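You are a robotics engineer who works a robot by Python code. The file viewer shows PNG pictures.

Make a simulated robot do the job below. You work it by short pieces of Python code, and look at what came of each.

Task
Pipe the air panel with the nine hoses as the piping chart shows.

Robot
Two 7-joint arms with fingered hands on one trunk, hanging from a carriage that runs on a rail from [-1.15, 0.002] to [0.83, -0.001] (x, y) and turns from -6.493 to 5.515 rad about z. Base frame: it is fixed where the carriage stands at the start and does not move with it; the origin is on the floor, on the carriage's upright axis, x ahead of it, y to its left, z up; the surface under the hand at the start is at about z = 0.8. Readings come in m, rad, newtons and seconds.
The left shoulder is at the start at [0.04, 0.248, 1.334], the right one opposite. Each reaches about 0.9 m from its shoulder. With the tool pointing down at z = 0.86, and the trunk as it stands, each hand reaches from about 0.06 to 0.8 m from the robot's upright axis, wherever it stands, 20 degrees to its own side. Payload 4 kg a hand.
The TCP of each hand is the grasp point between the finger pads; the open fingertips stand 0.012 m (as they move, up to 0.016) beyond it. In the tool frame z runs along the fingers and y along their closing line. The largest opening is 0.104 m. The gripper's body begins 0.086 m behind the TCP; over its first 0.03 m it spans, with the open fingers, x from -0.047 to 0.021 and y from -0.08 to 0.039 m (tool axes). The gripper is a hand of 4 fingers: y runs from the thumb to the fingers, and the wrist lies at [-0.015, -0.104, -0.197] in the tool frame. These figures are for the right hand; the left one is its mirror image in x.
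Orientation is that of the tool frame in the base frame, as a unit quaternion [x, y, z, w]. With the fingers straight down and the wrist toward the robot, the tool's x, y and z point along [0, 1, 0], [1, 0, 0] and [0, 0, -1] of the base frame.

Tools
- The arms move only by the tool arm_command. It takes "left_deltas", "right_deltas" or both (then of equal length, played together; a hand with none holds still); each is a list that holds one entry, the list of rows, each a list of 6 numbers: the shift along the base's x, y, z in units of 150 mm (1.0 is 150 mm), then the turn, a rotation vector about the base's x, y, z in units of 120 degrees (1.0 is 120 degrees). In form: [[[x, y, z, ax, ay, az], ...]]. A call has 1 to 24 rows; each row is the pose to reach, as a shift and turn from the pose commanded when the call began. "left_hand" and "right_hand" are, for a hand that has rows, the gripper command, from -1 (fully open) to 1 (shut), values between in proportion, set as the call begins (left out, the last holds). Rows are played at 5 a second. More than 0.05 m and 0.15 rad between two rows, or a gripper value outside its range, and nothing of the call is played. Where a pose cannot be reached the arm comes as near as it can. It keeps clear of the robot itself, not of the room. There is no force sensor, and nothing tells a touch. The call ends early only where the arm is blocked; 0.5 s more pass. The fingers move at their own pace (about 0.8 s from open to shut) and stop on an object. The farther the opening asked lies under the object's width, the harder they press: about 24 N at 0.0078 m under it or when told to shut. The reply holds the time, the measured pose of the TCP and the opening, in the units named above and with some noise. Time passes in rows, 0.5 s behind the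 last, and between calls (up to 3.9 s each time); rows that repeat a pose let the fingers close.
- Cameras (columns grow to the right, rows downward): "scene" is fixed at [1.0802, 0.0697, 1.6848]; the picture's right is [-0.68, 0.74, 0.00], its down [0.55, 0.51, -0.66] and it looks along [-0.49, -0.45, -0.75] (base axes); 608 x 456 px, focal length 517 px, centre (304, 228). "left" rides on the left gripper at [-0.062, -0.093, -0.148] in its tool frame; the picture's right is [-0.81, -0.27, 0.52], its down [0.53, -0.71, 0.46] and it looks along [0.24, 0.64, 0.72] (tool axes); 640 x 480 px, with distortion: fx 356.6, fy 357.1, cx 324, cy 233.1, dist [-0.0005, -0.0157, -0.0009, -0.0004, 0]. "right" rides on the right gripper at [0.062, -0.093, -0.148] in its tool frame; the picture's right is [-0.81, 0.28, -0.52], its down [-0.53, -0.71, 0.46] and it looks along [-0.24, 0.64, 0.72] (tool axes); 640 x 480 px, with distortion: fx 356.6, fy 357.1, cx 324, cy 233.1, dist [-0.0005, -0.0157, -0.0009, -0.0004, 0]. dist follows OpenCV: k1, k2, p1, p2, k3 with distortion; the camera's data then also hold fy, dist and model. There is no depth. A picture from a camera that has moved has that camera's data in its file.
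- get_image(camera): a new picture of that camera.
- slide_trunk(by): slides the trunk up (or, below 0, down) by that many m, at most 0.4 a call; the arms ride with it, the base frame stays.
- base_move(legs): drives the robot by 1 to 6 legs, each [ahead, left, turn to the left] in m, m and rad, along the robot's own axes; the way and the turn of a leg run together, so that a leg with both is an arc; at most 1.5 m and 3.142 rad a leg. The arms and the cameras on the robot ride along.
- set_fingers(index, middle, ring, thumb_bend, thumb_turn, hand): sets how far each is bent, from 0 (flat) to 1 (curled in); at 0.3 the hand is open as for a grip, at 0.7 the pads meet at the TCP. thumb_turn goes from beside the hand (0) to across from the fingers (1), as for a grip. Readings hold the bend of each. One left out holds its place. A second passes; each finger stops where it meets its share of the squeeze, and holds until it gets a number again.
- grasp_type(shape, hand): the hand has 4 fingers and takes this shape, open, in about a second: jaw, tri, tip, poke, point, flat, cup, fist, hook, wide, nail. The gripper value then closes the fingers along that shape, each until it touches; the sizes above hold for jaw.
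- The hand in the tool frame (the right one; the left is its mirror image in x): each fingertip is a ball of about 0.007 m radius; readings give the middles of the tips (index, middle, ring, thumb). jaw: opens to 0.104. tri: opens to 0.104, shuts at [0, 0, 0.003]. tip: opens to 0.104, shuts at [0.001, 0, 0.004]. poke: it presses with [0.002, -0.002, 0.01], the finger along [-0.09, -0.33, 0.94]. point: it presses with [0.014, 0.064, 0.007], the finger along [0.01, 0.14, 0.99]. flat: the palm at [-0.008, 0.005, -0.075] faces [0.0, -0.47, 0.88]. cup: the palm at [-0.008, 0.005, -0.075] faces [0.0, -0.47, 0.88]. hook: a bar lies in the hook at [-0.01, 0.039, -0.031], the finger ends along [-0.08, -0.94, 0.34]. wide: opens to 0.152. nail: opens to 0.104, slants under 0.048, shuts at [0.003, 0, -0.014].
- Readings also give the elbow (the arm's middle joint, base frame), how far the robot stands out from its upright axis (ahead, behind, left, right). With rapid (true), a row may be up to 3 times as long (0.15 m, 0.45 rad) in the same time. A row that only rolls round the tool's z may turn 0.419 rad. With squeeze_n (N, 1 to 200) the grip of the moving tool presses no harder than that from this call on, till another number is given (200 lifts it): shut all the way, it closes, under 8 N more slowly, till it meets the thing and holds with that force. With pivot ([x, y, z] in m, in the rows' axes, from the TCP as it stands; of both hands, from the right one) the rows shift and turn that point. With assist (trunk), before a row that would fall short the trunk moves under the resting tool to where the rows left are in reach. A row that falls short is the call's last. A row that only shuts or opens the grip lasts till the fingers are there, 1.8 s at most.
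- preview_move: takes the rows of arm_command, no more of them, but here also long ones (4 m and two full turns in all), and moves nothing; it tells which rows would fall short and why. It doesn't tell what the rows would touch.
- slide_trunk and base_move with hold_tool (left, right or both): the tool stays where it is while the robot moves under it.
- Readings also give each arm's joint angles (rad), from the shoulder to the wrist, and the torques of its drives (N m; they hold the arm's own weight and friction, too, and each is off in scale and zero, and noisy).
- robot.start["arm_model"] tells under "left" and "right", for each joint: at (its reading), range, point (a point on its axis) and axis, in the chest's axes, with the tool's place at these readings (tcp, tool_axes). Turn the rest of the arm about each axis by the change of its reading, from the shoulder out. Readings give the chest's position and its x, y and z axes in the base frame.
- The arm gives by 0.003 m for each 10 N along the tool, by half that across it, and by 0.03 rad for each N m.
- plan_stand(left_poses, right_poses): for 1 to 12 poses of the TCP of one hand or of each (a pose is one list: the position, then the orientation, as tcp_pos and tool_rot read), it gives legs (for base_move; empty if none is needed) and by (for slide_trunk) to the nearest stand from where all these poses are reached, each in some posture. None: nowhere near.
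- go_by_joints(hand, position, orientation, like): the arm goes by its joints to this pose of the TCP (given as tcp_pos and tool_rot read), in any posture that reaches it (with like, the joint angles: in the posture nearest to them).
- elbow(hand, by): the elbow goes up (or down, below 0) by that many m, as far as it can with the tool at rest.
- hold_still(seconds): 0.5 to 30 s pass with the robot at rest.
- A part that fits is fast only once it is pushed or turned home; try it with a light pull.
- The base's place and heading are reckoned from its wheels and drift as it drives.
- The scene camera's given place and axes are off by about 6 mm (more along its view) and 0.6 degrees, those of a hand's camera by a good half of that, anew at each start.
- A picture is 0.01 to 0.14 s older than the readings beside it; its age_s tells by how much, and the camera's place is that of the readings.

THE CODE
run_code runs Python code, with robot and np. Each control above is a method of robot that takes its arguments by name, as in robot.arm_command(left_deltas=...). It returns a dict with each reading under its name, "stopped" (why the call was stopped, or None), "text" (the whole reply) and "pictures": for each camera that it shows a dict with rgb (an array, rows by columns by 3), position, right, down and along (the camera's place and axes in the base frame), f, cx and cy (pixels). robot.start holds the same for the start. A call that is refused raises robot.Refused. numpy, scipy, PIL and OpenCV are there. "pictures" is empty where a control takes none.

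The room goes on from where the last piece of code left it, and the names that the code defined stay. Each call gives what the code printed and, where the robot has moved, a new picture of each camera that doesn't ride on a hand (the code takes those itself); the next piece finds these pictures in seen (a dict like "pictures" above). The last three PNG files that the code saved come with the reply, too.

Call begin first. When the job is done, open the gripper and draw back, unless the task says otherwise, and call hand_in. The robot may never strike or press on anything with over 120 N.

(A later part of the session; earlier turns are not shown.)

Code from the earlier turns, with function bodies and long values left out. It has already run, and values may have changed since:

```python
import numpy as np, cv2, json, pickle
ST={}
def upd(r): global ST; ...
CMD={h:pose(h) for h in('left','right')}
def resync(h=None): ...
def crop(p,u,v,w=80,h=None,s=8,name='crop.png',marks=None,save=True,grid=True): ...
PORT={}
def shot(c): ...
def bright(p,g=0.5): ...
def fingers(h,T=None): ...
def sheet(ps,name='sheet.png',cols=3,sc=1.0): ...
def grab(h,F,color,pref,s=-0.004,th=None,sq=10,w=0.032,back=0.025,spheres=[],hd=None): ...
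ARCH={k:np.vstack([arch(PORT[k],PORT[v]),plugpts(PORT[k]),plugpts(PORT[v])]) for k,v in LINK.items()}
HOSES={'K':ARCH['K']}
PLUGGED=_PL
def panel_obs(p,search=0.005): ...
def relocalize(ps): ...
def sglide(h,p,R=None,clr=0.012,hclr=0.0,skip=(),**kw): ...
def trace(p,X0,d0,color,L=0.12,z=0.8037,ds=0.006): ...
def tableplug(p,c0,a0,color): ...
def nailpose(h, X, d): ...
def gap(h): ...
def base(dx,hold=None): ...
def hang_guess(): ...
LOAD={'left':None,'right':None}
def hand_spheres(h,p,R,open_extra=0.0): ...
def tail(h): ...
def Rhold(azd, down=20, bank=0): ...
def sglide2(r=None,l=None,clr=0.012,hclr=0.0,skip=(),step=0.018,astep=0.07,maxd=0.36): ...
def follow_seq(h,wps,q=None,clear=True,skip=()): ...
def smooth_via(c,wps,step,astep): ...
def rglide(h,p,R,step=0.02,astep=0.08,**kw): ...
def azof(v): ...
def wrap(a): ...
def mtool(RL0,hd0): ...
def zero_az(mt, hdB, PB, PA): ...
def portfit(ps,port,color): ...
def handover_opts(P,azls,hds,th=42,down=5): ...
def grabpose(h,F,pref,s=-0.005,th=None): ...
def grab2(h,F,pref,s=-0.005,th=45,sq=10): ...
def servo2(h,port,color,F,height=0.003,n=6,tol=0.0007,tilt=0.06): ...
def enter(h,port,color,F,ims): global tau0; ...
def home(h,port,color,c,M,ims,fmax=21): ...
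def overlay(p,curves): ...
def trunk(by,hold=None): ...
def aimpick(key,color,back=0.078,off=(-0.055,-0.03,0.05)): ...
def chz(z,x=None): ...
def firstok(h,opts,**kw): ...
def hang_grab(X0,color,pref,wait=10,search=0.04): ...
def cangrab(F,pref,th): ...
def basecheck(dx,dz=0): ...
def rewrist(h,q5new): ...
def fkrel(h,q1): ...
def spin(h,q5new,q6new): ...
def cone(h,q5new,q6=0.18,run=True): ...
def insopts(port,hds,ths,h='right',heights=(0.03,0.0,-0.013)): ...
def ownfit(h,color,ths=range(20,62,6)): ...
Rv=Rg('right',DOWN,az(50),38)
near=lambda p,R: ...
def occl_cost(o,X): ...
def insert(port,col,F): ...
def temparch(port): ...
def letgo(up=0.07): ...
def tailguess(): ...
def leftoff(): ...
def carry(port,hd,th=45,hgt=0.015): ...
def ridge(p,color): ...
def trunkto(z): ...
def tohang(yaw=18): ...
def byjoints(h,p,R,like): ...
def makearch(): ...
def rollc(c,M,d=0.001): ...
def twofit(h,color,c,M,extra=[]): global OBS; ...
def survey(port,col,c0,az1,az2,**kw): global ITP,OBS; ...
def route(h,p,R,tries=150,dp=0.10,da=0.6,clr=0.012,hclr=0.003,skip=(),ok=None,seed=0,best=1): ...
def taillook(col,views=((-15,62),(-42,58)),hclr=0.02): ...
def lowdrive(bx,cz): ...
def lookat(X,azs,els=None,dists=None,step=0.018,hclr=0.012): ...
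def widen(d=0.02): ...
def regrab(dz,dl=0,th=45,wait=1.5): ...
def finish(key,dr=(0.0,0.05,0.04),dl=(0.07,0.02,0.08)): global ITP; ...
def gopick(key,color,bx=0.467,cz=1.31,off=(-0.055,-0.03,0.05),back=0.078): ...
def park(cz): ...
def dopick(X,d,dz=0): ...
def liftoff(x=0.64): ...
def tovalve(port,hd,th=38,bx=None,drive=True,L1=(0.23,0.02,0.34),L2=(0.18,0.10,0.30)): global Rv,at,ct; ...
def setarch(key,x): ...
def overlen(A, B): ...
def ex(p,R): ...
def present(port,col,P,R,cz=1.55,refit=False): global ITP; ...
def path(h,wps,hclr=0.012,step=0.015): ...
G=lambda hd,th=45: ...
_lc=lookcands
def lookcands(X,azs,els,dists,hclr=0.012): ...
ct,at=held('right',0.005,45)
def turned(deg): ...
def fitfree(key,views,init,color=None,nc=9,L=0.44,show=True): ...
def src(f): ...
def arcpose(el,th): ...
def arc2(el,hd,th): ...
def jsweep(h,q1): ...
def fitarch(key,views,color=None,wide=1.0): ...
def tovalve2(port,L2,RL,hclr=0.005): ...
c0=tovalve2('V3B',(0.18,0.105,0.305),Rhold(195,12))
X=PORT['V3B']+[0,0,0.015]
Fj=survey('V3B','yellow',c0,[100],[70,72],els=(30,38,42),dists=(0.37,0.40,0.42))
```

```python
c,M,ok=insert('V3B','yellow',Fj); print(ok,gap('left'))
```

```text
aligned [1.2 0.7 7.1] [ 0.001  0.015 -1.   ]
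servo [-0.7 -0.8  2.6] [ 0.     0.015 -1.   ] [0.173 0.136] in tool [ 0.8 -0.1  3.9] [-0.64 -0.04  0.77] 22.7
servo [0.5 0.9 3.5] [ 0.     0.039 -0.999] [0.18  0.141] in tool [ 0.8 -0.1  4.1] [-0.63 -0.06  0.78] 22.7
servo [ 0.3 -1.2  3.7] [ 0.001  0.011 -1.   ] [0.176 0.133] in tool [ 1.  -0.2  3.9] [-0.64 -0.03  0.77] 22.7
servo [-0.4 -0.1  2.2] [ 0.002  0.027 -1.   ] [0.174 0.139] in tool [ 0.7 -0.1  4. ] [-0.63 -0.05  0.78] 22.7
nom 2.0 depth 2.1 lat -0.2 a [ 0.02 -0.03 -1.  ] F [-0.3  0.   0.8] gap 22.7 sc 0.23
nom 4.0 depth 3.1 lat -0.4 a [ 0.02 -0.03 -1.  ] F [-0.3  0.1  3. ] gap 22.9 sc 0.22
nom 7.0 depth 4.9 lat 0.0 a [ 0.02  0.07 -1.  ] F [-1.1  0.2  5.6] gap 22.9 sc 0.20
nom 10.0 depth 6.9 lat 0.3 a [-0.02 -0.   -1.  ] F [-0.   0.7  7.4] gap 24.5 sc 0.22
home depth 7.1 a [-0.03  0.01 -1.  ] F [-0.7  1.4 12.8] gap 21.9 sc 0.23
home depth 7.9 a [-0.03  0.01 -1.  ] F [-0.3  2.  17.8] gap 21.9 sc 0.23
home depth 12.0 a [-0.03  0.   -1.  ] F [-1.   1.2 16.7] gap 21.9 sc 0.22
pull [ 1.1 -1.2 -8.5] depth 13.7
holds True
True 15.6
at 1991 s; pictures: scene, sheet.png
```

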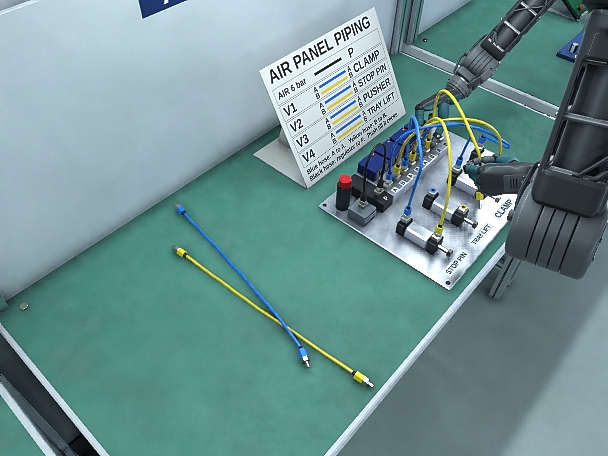

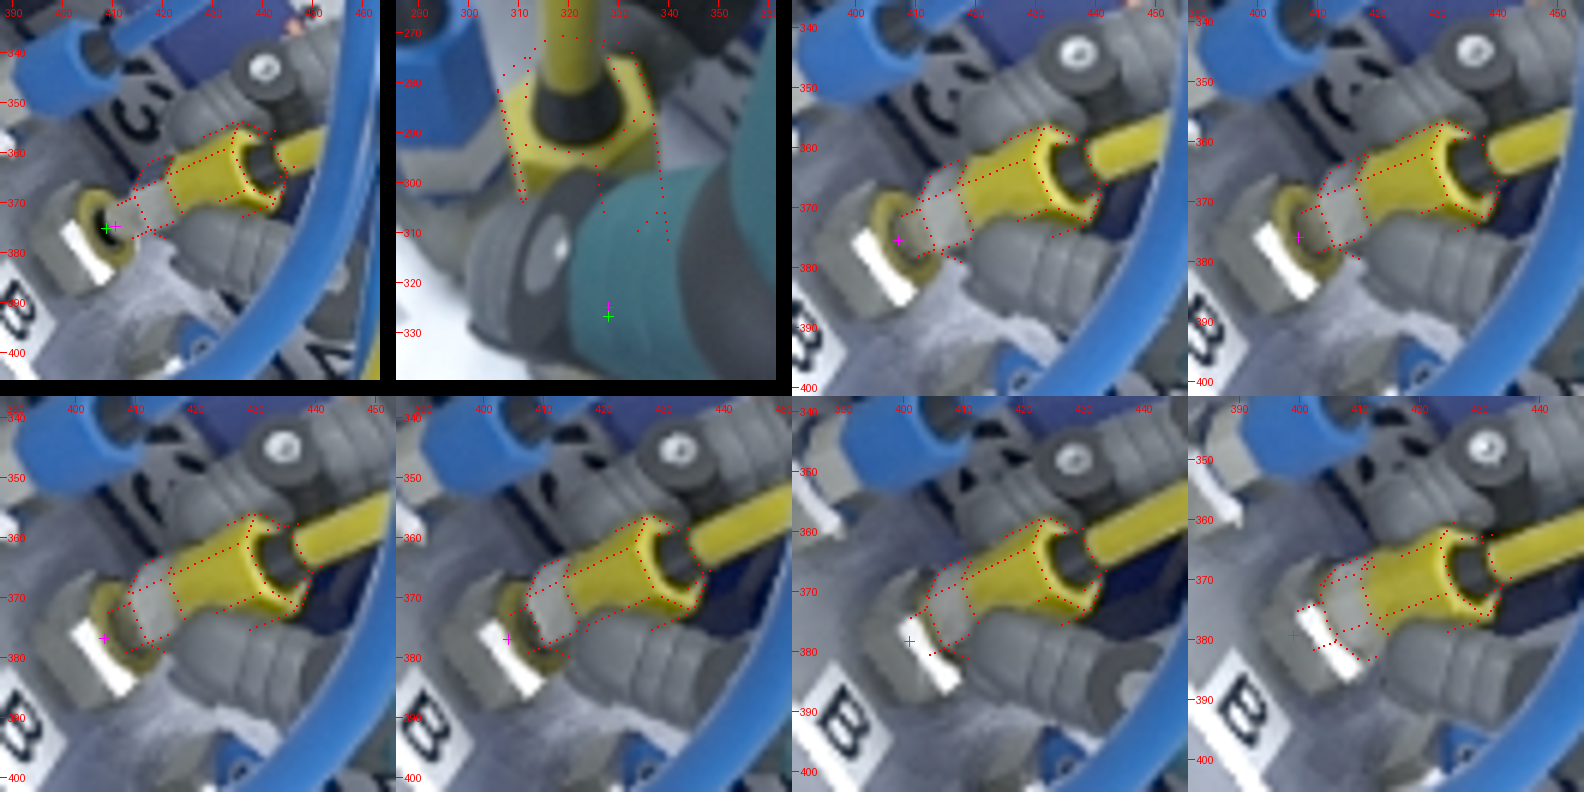

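```python
present('V3B','yellow',[0.26,-0.165,1.05],Rhold(184,0)); print(ST['left_joint angles'],ST['right_joint angles'])
```

```text
route left 0 [0.061 0.041 0.25  0.58 ] [-0.34  0.58 -1.39  1.86  1.74  1.43  0.15]
route left 0 [0.079 0.023 0.267 0.628] [ 0.05  0.98 -1.61  1.78  0.92  1.    0.98]
trunk [0.1759, -0.0015, 1.5482] None
route right 0 [0.204 0.124 0.236 0.108] [ 0.11  1.19 -1.01  2.41 -0.06 -0.55  1.9 ]
tmp [ 23.  -1. -29.  13. -16.  19.] 928
16.0
[0.152, 0.885, -1.754, 1.609, 0.967, 1.101, 1.007] [0.241, 1.213, -1.138, 2.398, -0.115, -0.538, 1.991]
at 2008 s; pictures: scene, sheet.png
```

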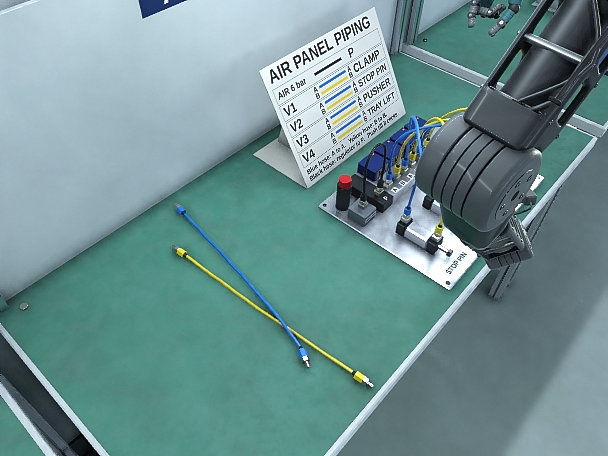

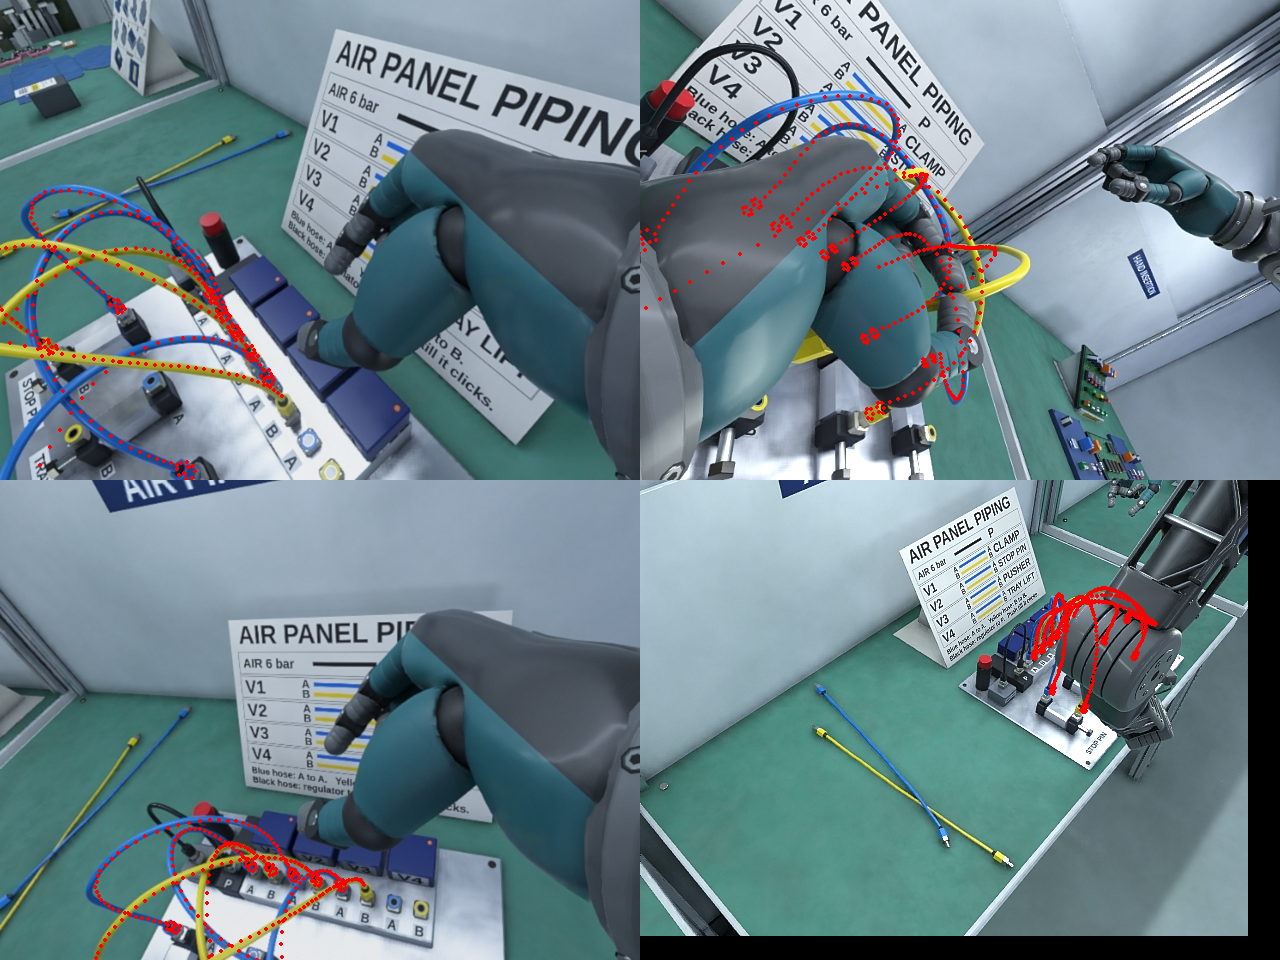

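```python
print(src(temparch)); print(HOSES['tmp'][:49:6].round(3))
widen(0.035)
Fa=taillook('yellow',hclr=0.012)
```

```text
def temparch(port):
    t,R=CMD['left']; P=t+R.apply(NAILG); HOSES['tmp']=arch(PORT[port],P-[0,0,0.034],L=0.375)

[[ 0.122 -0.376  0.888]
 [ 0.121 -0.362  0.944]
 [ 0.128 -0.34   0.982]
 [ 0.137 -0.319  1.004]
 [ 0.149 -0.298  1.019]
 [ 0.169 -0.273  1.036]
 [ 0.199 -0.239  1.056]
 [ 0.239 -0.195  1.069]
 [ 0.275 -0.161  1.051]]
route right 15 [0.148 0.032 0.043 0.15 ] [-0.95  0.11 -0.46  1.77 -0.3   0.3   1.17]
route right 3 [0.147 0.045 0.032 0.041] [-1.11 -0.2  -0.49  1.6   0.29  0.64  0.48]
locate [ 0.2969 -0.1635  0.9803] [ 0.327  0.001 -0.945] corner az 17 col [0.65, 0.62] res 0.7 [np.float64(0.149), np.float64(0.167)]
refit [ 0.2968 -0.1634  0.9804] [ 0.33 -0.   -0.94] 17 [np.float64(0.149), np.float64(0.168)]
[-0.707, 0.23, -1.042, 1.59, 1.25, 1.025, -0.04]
at 2021 s; pictures: scene, sheet.png
```

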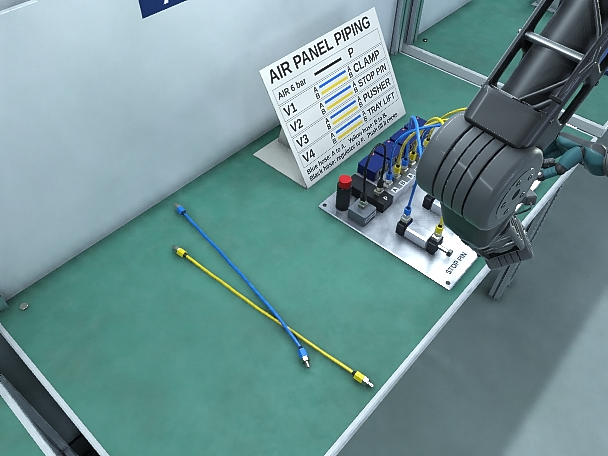

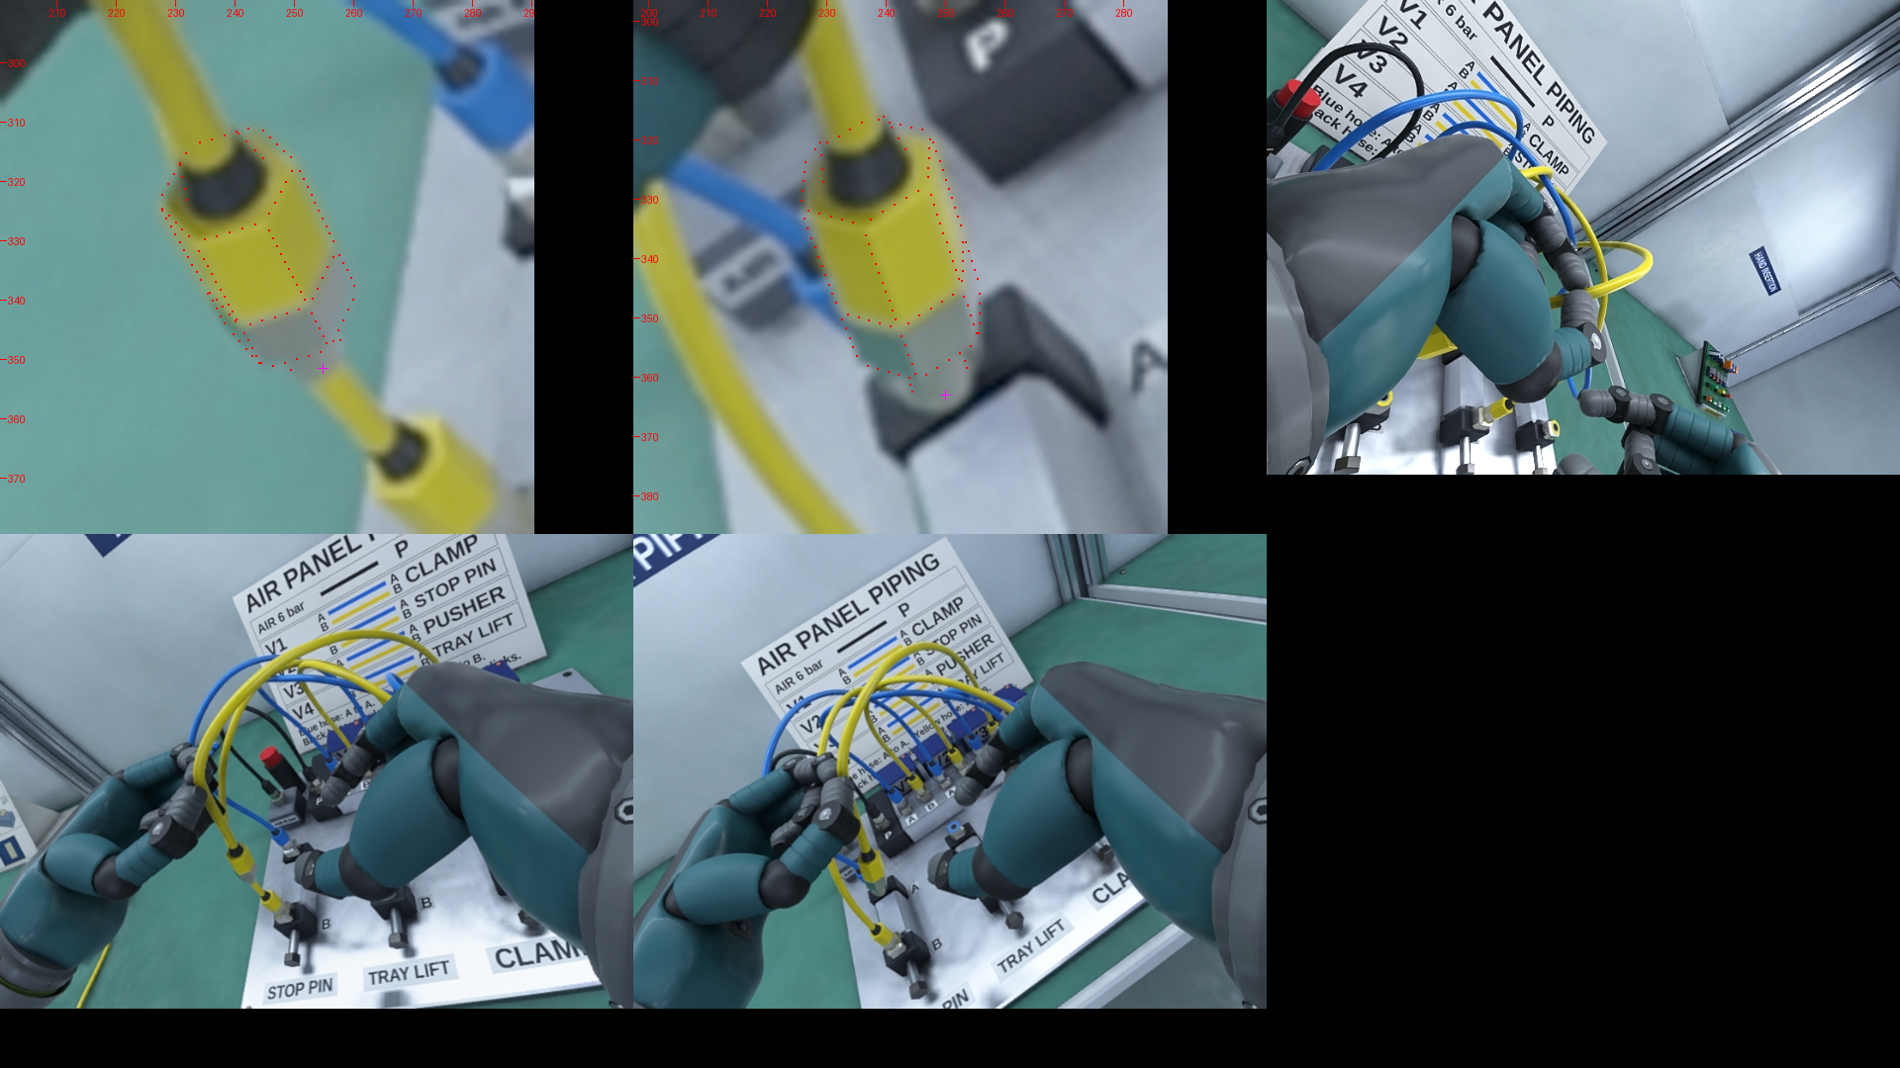

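```python
LOAD['left']=None
for th in (40,43,45,48): cangrab(Fa,-40,th)
insopts('PB',[-30,-15,0,10,20,30],[43,45])
```

```text
40 -46 (array([-0.57,  0.09, -1.03,  1.53,  1.6 ,  0.87, -0.2 ]), array([0.12 , 0.035, 0.012, 0.476])) True 
43 -46 (array([-0.55,  0.1 , -1.05,  1.5 ,  1.55,  0.88, -0.1 ]), array([0.118, 0.039, 0.016, 0.489])) True 
45 -46 (array([-0.54,  0.1 , -1.06,  1.48,  1.51,  0.89, -0.03]), array([0.117, 0.042, 0.018, 0.497])) True 
48 -46 (array([-0.52,  0.11, -1.09,  1.44,  1.46,  0.91,  0.07]), array([0.114, 0.044, 0.021, 0.509])) True 
PB th 43 -30:10/26 -15:10/23 0:10/17 10:10/13 20:10/8 30:10/5
PB th 45 -30:10/26 -15:10/23 0:10/18 10:10/13 20:10/9 30:10/5
at 2021 s; pictures: scene
```

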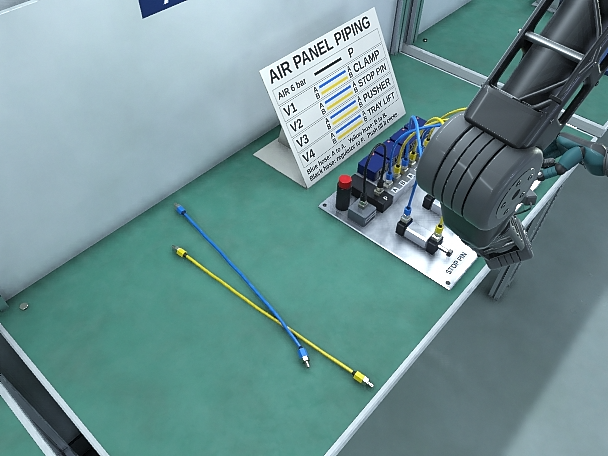

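```python
ims=grab('right',Fa,'yellow',-40,s=-0.004,th=45,spheres=fingers('left')); sheet(ims+[shot('left')],cols=3)
```

```text
grab shift [ 1.6 -1.6  1.3] col 0.51 [np.float64(0.137)]
closed 0.0088 [0.0016 0.0126 0.0032] [ 0.0002 -0.0118  0.0033] gap 24.4
at 2025 s; pictures: scene, sheet.png
```

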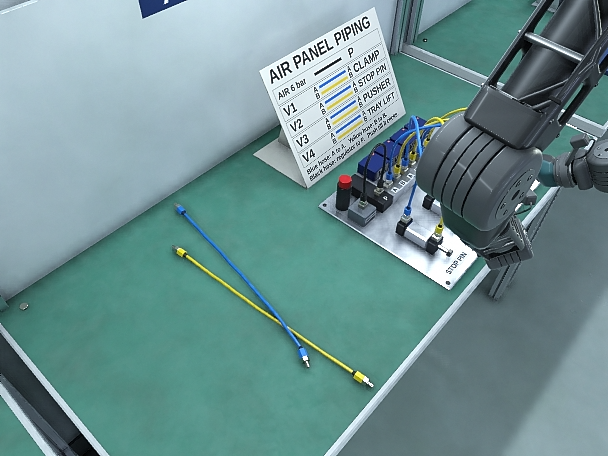

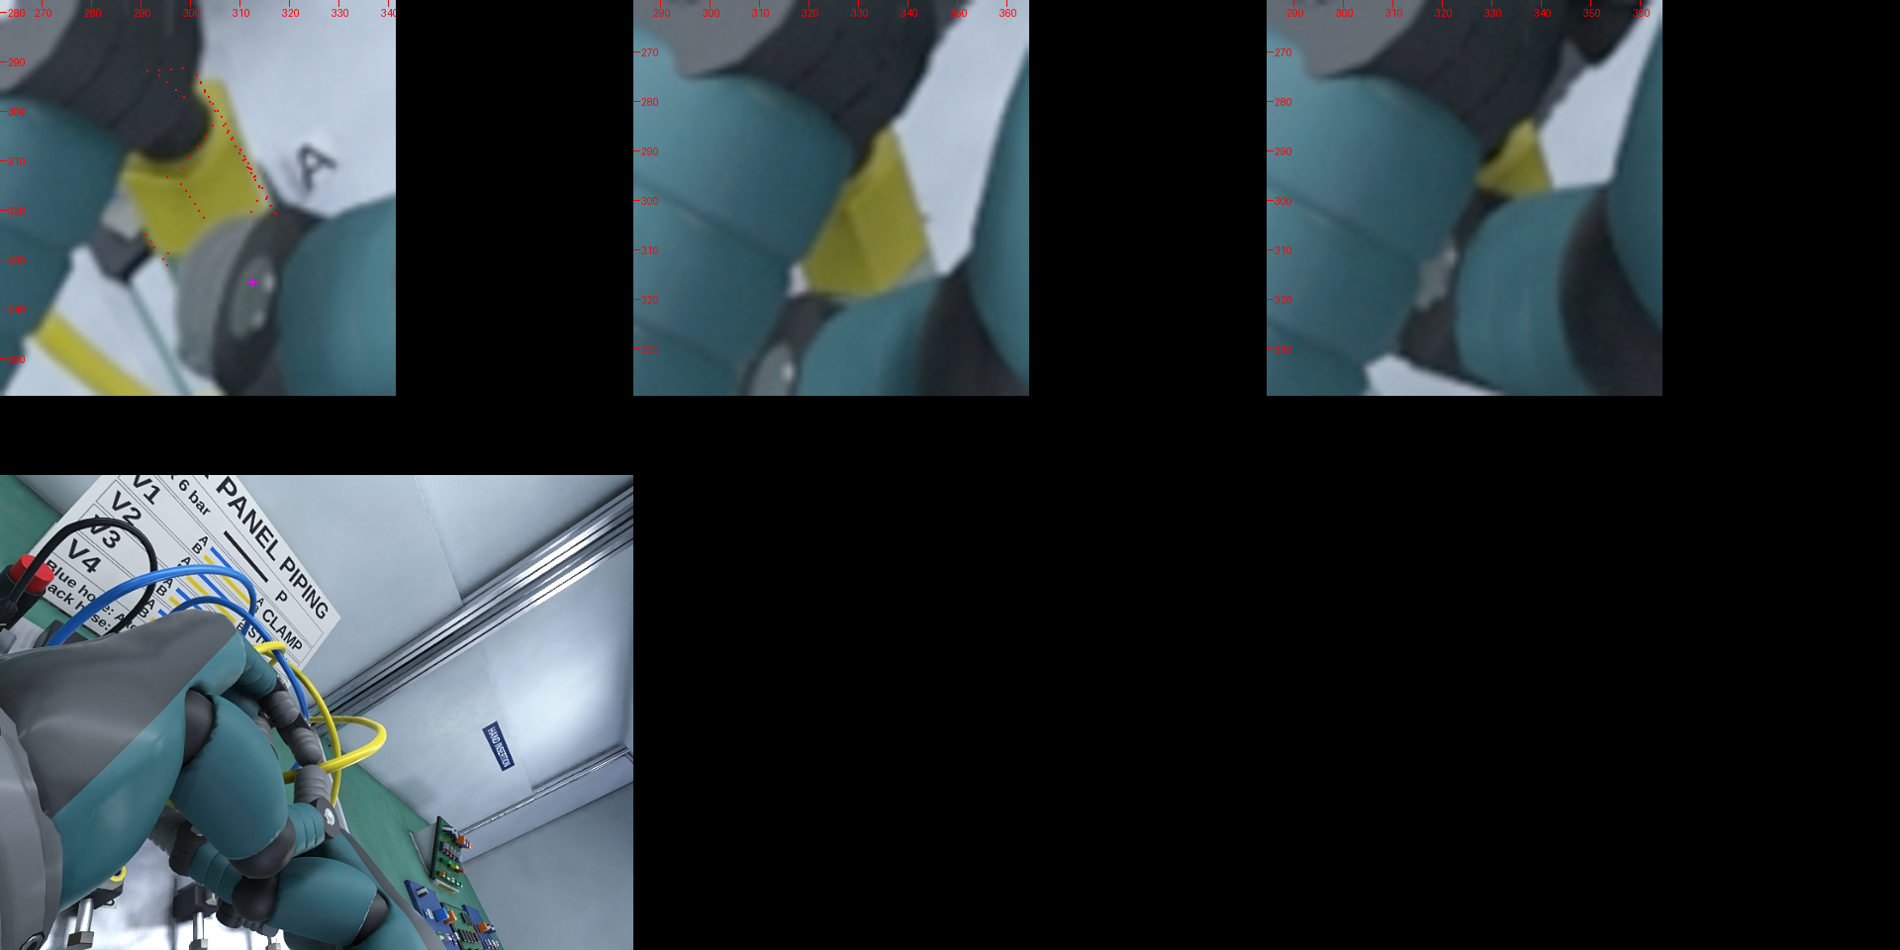

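```python
HOSES.pop('tmp'); leftoff()
a=shot('right')
t,R=CMD['left']; print(t)
for wps in ([([0.24,-0.135,1.0],G(-50)),([0.12,-0.125,1.0],G(-50))],[([0.24,-0.14,1.0],G(-55)),([0.12,-0.135,0.99],G(-55))]):
    f=follow_seq('right',[(np.array(p),R) for p,R in wps]); print(f)
print(ST['right_joint angles'],ST['chest position'])
sheet([crop(bright(a,0.7),325,300,80,80,5,save=False),a],cols=2)
```

```text
right gap 24.4
[ 0.3312 -0.1589  1.0496]
(array([-0.6971,  0.4465, -1.0289,  1.8052,  1.6294,  1.1634, -0.2558]), array([0.1295, 0.0538, 0.0544, 0.4547]))
(array([-0.689 ,  0.3769, -1.0003,  1.7503,  1.6333,  1.1954, -0.2265]), array([0.1289, 0.0444, 0.0527, 0.4254]))
[-0.581, 0.075, -1.004, 1.471, 1.452, 0.836, -0.019] [0.1765, -0.0006, 1.551]
at 2029 s; pictures: scene, sheet.png
```

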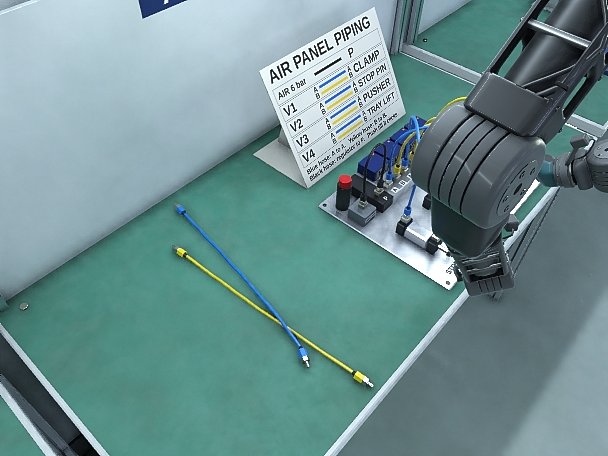

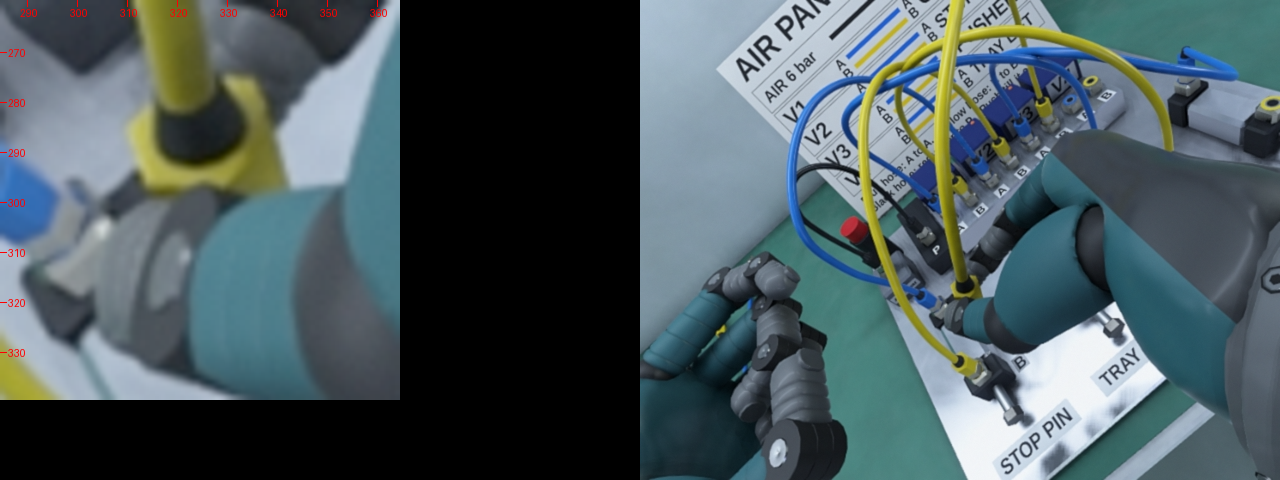

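```python
path('right',[([0.24,-0.135,1.0],G(-50)),([0.17,-0.125,1.0],G(-50))])
t,R=CMD['left']; sglide('left',t+[0.0,0.03,0.02],R,hclr=0.02)
m=basecheck(-0.095); print(m); assert m.min()>0.015
base(-0.095); print(gap('right'),CMD['right'][0])
trunk(-0.06,'both')
path('right',[([0.02,-0.15,0.98],G(-15))]); print(gap('right'),ST['right_joint angles'])
a=shot('right'); b=shot('left'); relocalize([a,b])
sheet([overlay(x,[HOSES[k][:49:2] for k in HOSES if k[0]=='V']) for x in (a,b)],cols=2)
```

```text
path (array([-0.71,  0.29, -1.02,  1.72,  1.56,  1.14, -0.3 ]), array([0.129, 0.058, 0.054, 0.444]))
[0.144 0.056]
base [0.0838, 0.0003, 1.551] [0.0818, 0.0014, -1.563]
23.5 [ 0.0755 -0.1236  0.9986]
trunk [0.0832, 0.0006, 1.4924] None
path (array([-0.57,  0.85, -1.02,  2.1 ,  1.84,  0.7 , -0.55]), array([0.118, 0.066, 0.161, 0.348]))
24.3 [-0.735, 0.761, -0.833, 2.101, 1.81, 0.574, -0.613]
reloc 19 [2.1 0.8 2.1] rms 0.57
reloc 18 [ 0.1 -0.1  0.1] rms 0.37
at 2040 s; pictures: scene, sheet.png
```

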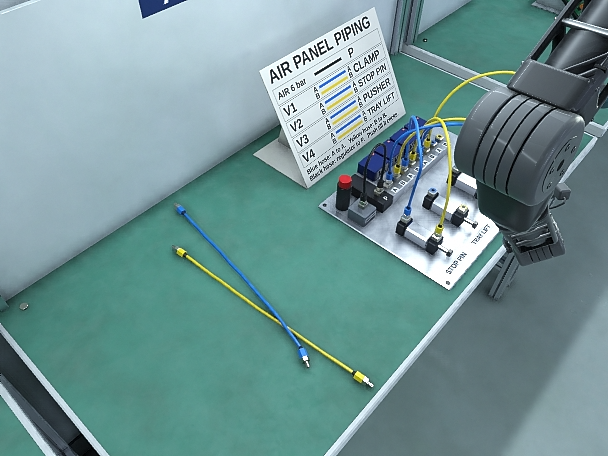

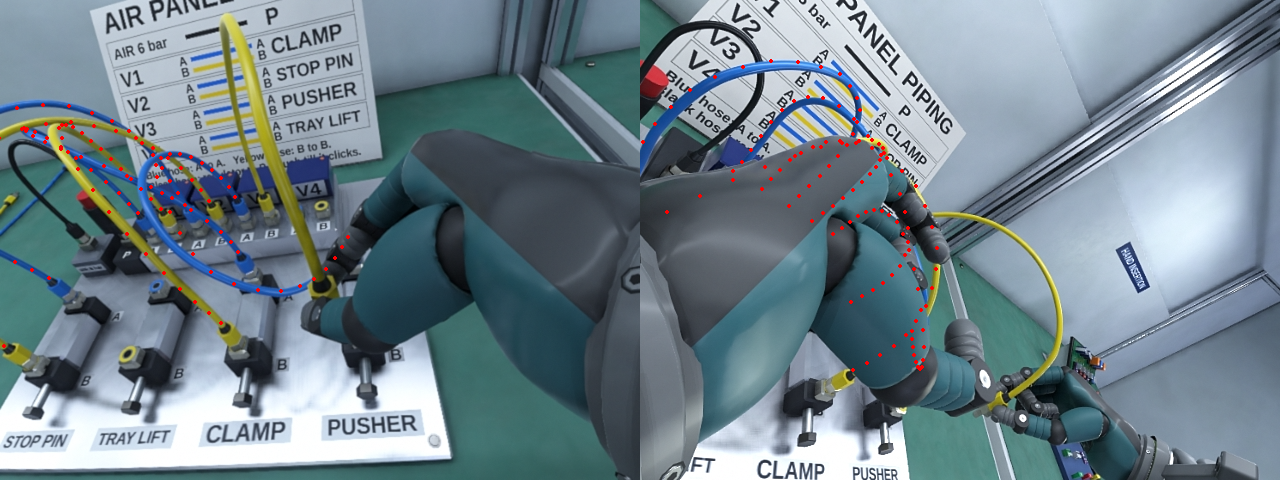

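```python
c0=carry('PB',5,45)
HOSES['tmp']=ARCH['V3B'][:46].copy()
YMIN=-0.19
X=PORT['PB']+[0,0,0.015]
for a_ in (10,20,30,40,50,60,70,80):
    cs=lookcands(X,[a_],(18,25,32,40),(0.24,0.28,0.32)); print(a_,[(round(float(c_[0]),2),c_[1].round(2).tolist(),c_[3]) for c_ in cs[:1]])
```

```text
route right 0 [0.078 0.033 0.226 0.465] [-0.34  0.88 -0.97  1.96  2.13  0.25 -0.79]
24.3 [-0.443, 0.721, -0.803, 1.81, 1.963, 0.099, -0.745]
10 [(1.27, [0.17, -0.17, 0.9], (10, 32, 0.32, (420, 370), -120, np.float64(0.0), np.float64(0.031)))]
20 [(0.96, [0.17, -0.19, 0.91], (20, 32, 0.32, (420, 370), -80, np.float64(0.0), np.float64(0.027)))]
30 [(0.65, [0.18, -0.18, 0.89], (30, 18, 0.32, (470, 330), -40, np.float64(0.0), np.float64(0.037)))]
40 [(0.56, [0.16, -0.15, 0.89], (40, 18, 0.32, (420, 370), -60, np.float64(0.0), np.float64(0.04)))]
50 [(0.49, [0.14, -0.15, 0.86], (50, 18, 0.28, (470, 330), -60, np.float64(0.0), np.float64(0.027)))]
60 [(0.51, [0.12, -0.14, 0.89], (60, 18, 0.28, (420, 370), -60, np.float64(0.0), np.float64(0.036)))]
70 [(0.44, [0.1, -0.15, 0.86], (70, 18, 0.24, (470, 330), -60, np.float64(0.0), np.float64(0.027)))]
80 [(0.47, [0.09, -0.15, 0.88], (80, 18, 0.24, (420, 370), -60, np.float64(0.0), np.float64(0.039)))]
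at 2044 s; pictures: scene
```

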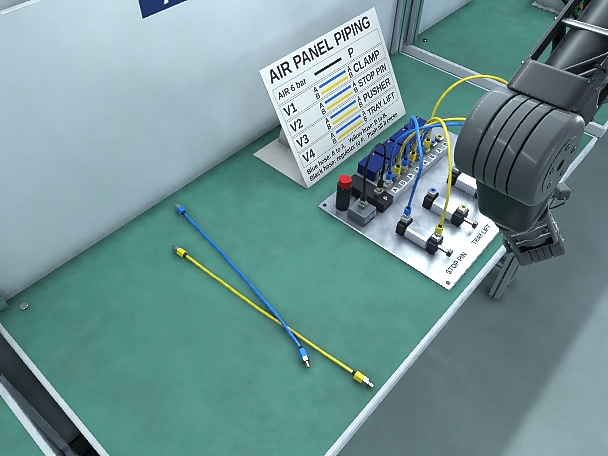

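```python
Fj=survey('PB','yellow',c0,[72],[36,40],els=(22,28),dists=(0.26,0.29,0.32)); print(ST['left_joint angles'])
```

```text
route left 0 [0.05  0.036 0.075 0.468] [-0.32  0.18 -1.33  0.96  1.23  1.54  0.47]
look (72, 22, 0.26, (420, 370), -60, np.float64(0.0), np.float64(0.041)) 0.59 [ 0.099 -0.14   0.893]
pnp 4 d [-1.  -2.2 -0.2 -0.1 -1.8  2.9] rms 0.11
route left 0 [0.021 0.016 0.089 0.603] [-0.14  0.72 -1.45  1.51  1.37  1.04  0.43]
look (36, 28, 0.29, (500, 400), -60, np.float64(0.0), np.float64(0.03)) 0.64 [ 0.173 -0.185  0.894]
pnp 6 d [ 0.  -2.   0.4 -2.3 -1.3  3.4] rms 0.12
pnp 11 d [ 1.  -1.8 -0.8  1.8 -1.3  2. ] rms 0.1
[ 4.6 -3.  16.4] [ 0.044  0.051 -0.998] [0.198 0.167 0.151] in tool [-1.5  0.4  6.2] [-0.67 -0.05  0.74] 24.3 49.0
[-0.061, 0.716, -1.562, 1.499, 1.445, 1.096, 0.424]
at 2052 s; pictures: scene, sheet.png
```

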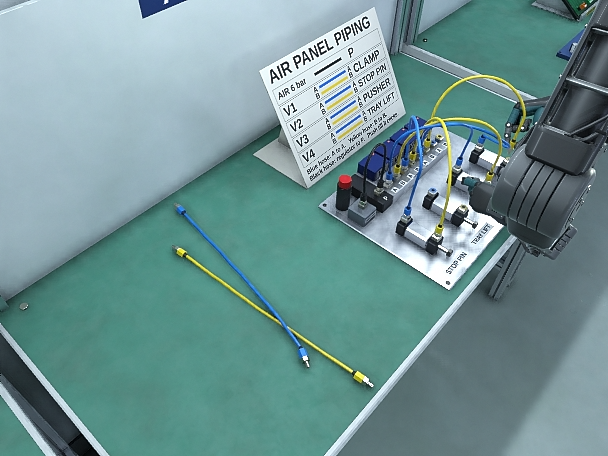

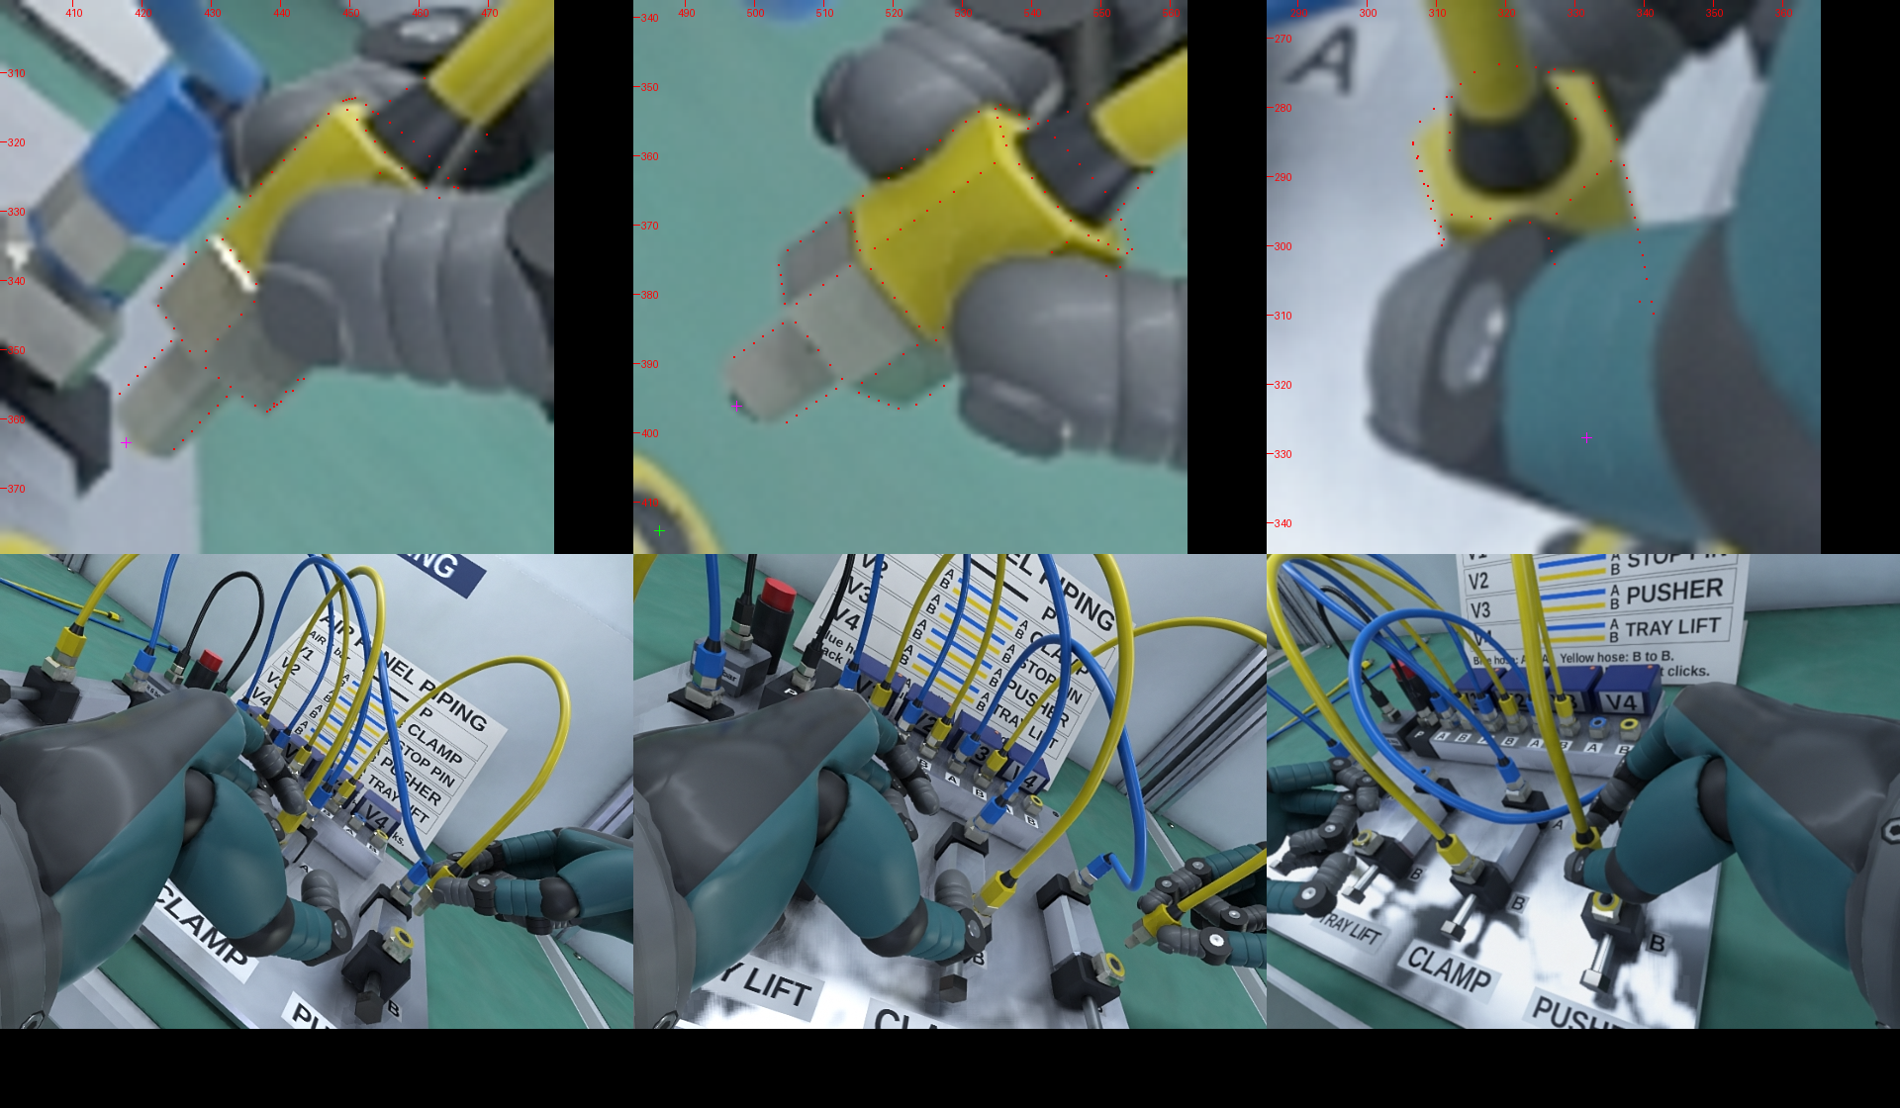

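```python
c,M,ok=insert('PB','yellow',Fj); print(ok)
```

```text
aligned [-0.5  0.1  5.9] [ 0.009 -0.007 -1.   ]
servo [ 0.5 -0.8  4. ] [ 0.007 -0.005 -1.   ] [0.171 0.155] in tool [-1.6  0.4  6.3] [-0.67 -0.04  0.74] 24.3
servo [-0.5  0.6  2.6] [ 0.001 -0.003 -1.   ] [0.172 0.158] in tool [-1.6  0.4  6.2] [-0.67 -0.04  0.74] 24.3
servo [ 0.8 -0.7  2.9] [ 0.011 -0.004 -1.   ] [0.171 0.155] in tool [-1.5  0.4  6.3] [-0.67 -0.04  0.74] 24.3
servo [-0.2  0.7  2.6] [ 0.007 -0.003 -1.   ] [0.176 0.164] in tool [-1.5  0.4  6.2] [-0.67 -0.04  0.74] 24.3
servo [-0.9 -0.8  3.9] [ 0.011 -0.008 -1.   ] [0.179 0.165] in tool [-1.5  0.4  6.3] [-0.67 -0.04  0.74] 24.3
servo [-0.1  0.3  2.8] [ 0.007 -0.002 -1.   ] [0.174 0.164] in tool [-1.6  0.3  6.2] [-0.67 -0.04  0.74] 24.3
nom 2.0 depth 2.2 lat -0.3 a [ 0.04  0.01 -1.  ] F [-0.2  0.8 -1.2] gap 24.3 sc 0.17
nom 4.0 depth 3.3 lat -0.4 a [ 0.03  0.   -1.  ] F [-0.1 -0.2  1. ] gap 24.6 sc 0.17
nom 7.0 depth 4.9 lat -0.5 a [ 0.05  0.01 -1.  ] F [ 0.3 -0.7  3.1] gap 22.8 sc 0.16
nom 10.0 depth 7.5 lat -0.4 a [-0.04 -0.01 -1.  ] F [-0.2 -0.3  6.1] gap 23.1 sc 0.17
home depth 7.8 a [-0.04 -0.04 -1.  ] F [0.1 0.5 9.5] gap 22.0 sc 0.18
home depth 9.6 a [-0.05 -0.02 -1.  ] F [-0.3  1.1 12.4] gap 23.4 sc 0.18
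home depth 13.8 a [-0.01 -0.02 -1.  ] F [-0.7 -0.6 11.2] gap 23.4 sc 0.16
pull [ 2.1 -3.2 -8. ] depth 13.3
holds True
True
at 2065 s; pictures: scene, sheet.png
```

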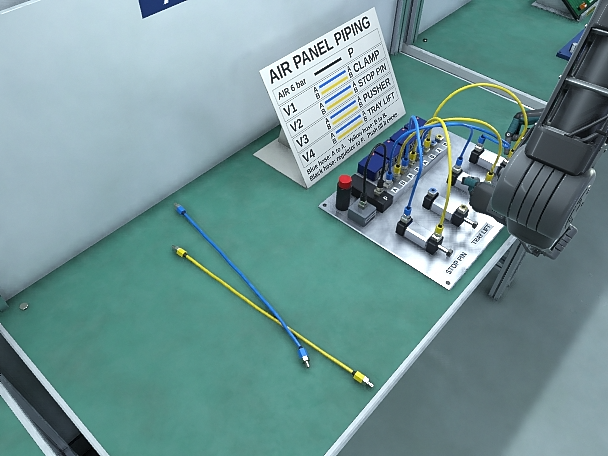

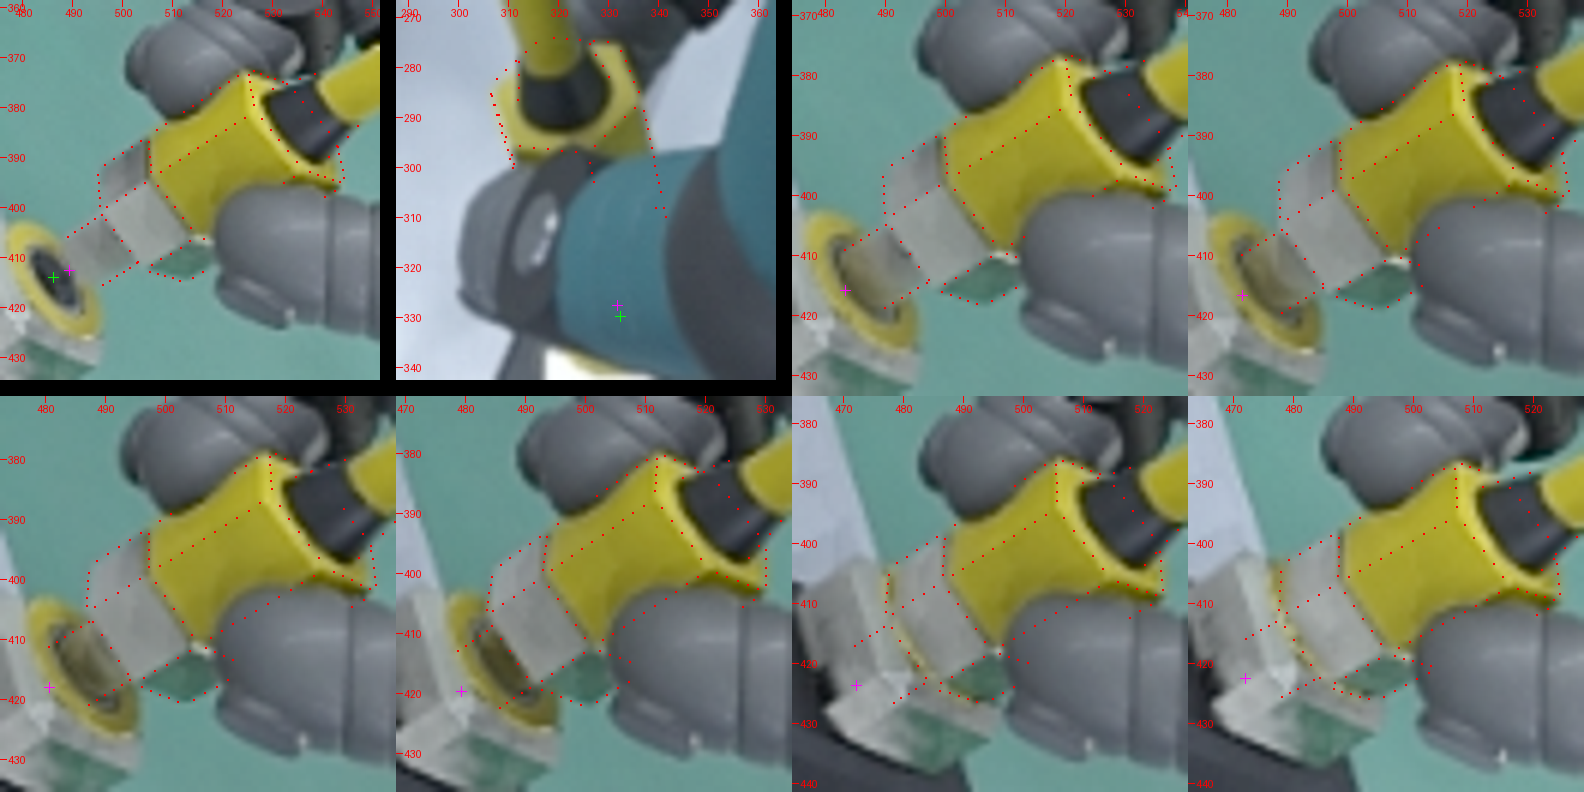

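```python
HOSES.pop('tmp')
finish('V3B',dr=(-0.06,-0.03,0.06),dl=(0.03,0.07,0.09)); print(PLUGGED)
```

```text
route right 0 [0.083 0.049 0.193 0.447] [-0.68  1.01 -0.5   2.07  1.86  0.06 -0.52]
route left 0 [0.054 0.045 0.25  0.657] [-0.24  0.97 -1.54  1.86  1.37  1.18  0.29]
V1B [-15.   0.   1.  -6. -12.   1.] 721
V2A [-13.  -1.  12.  -6. -15.  -7.] 707
V2B [  0.   4. -10.  10.  -3.  -2.] 730
V3B [  5.   2.  15.  -5. -11.  11.] 655
{'V2B', 'PB', 'CA', 'V3A', 'V1B', 'CB', 'PA', 'V3B', 'SB', 'RG', 'PP', 'V1A', 'SA', 'V2A'}
at 2074 s; pictures: scene, sheet.png
```

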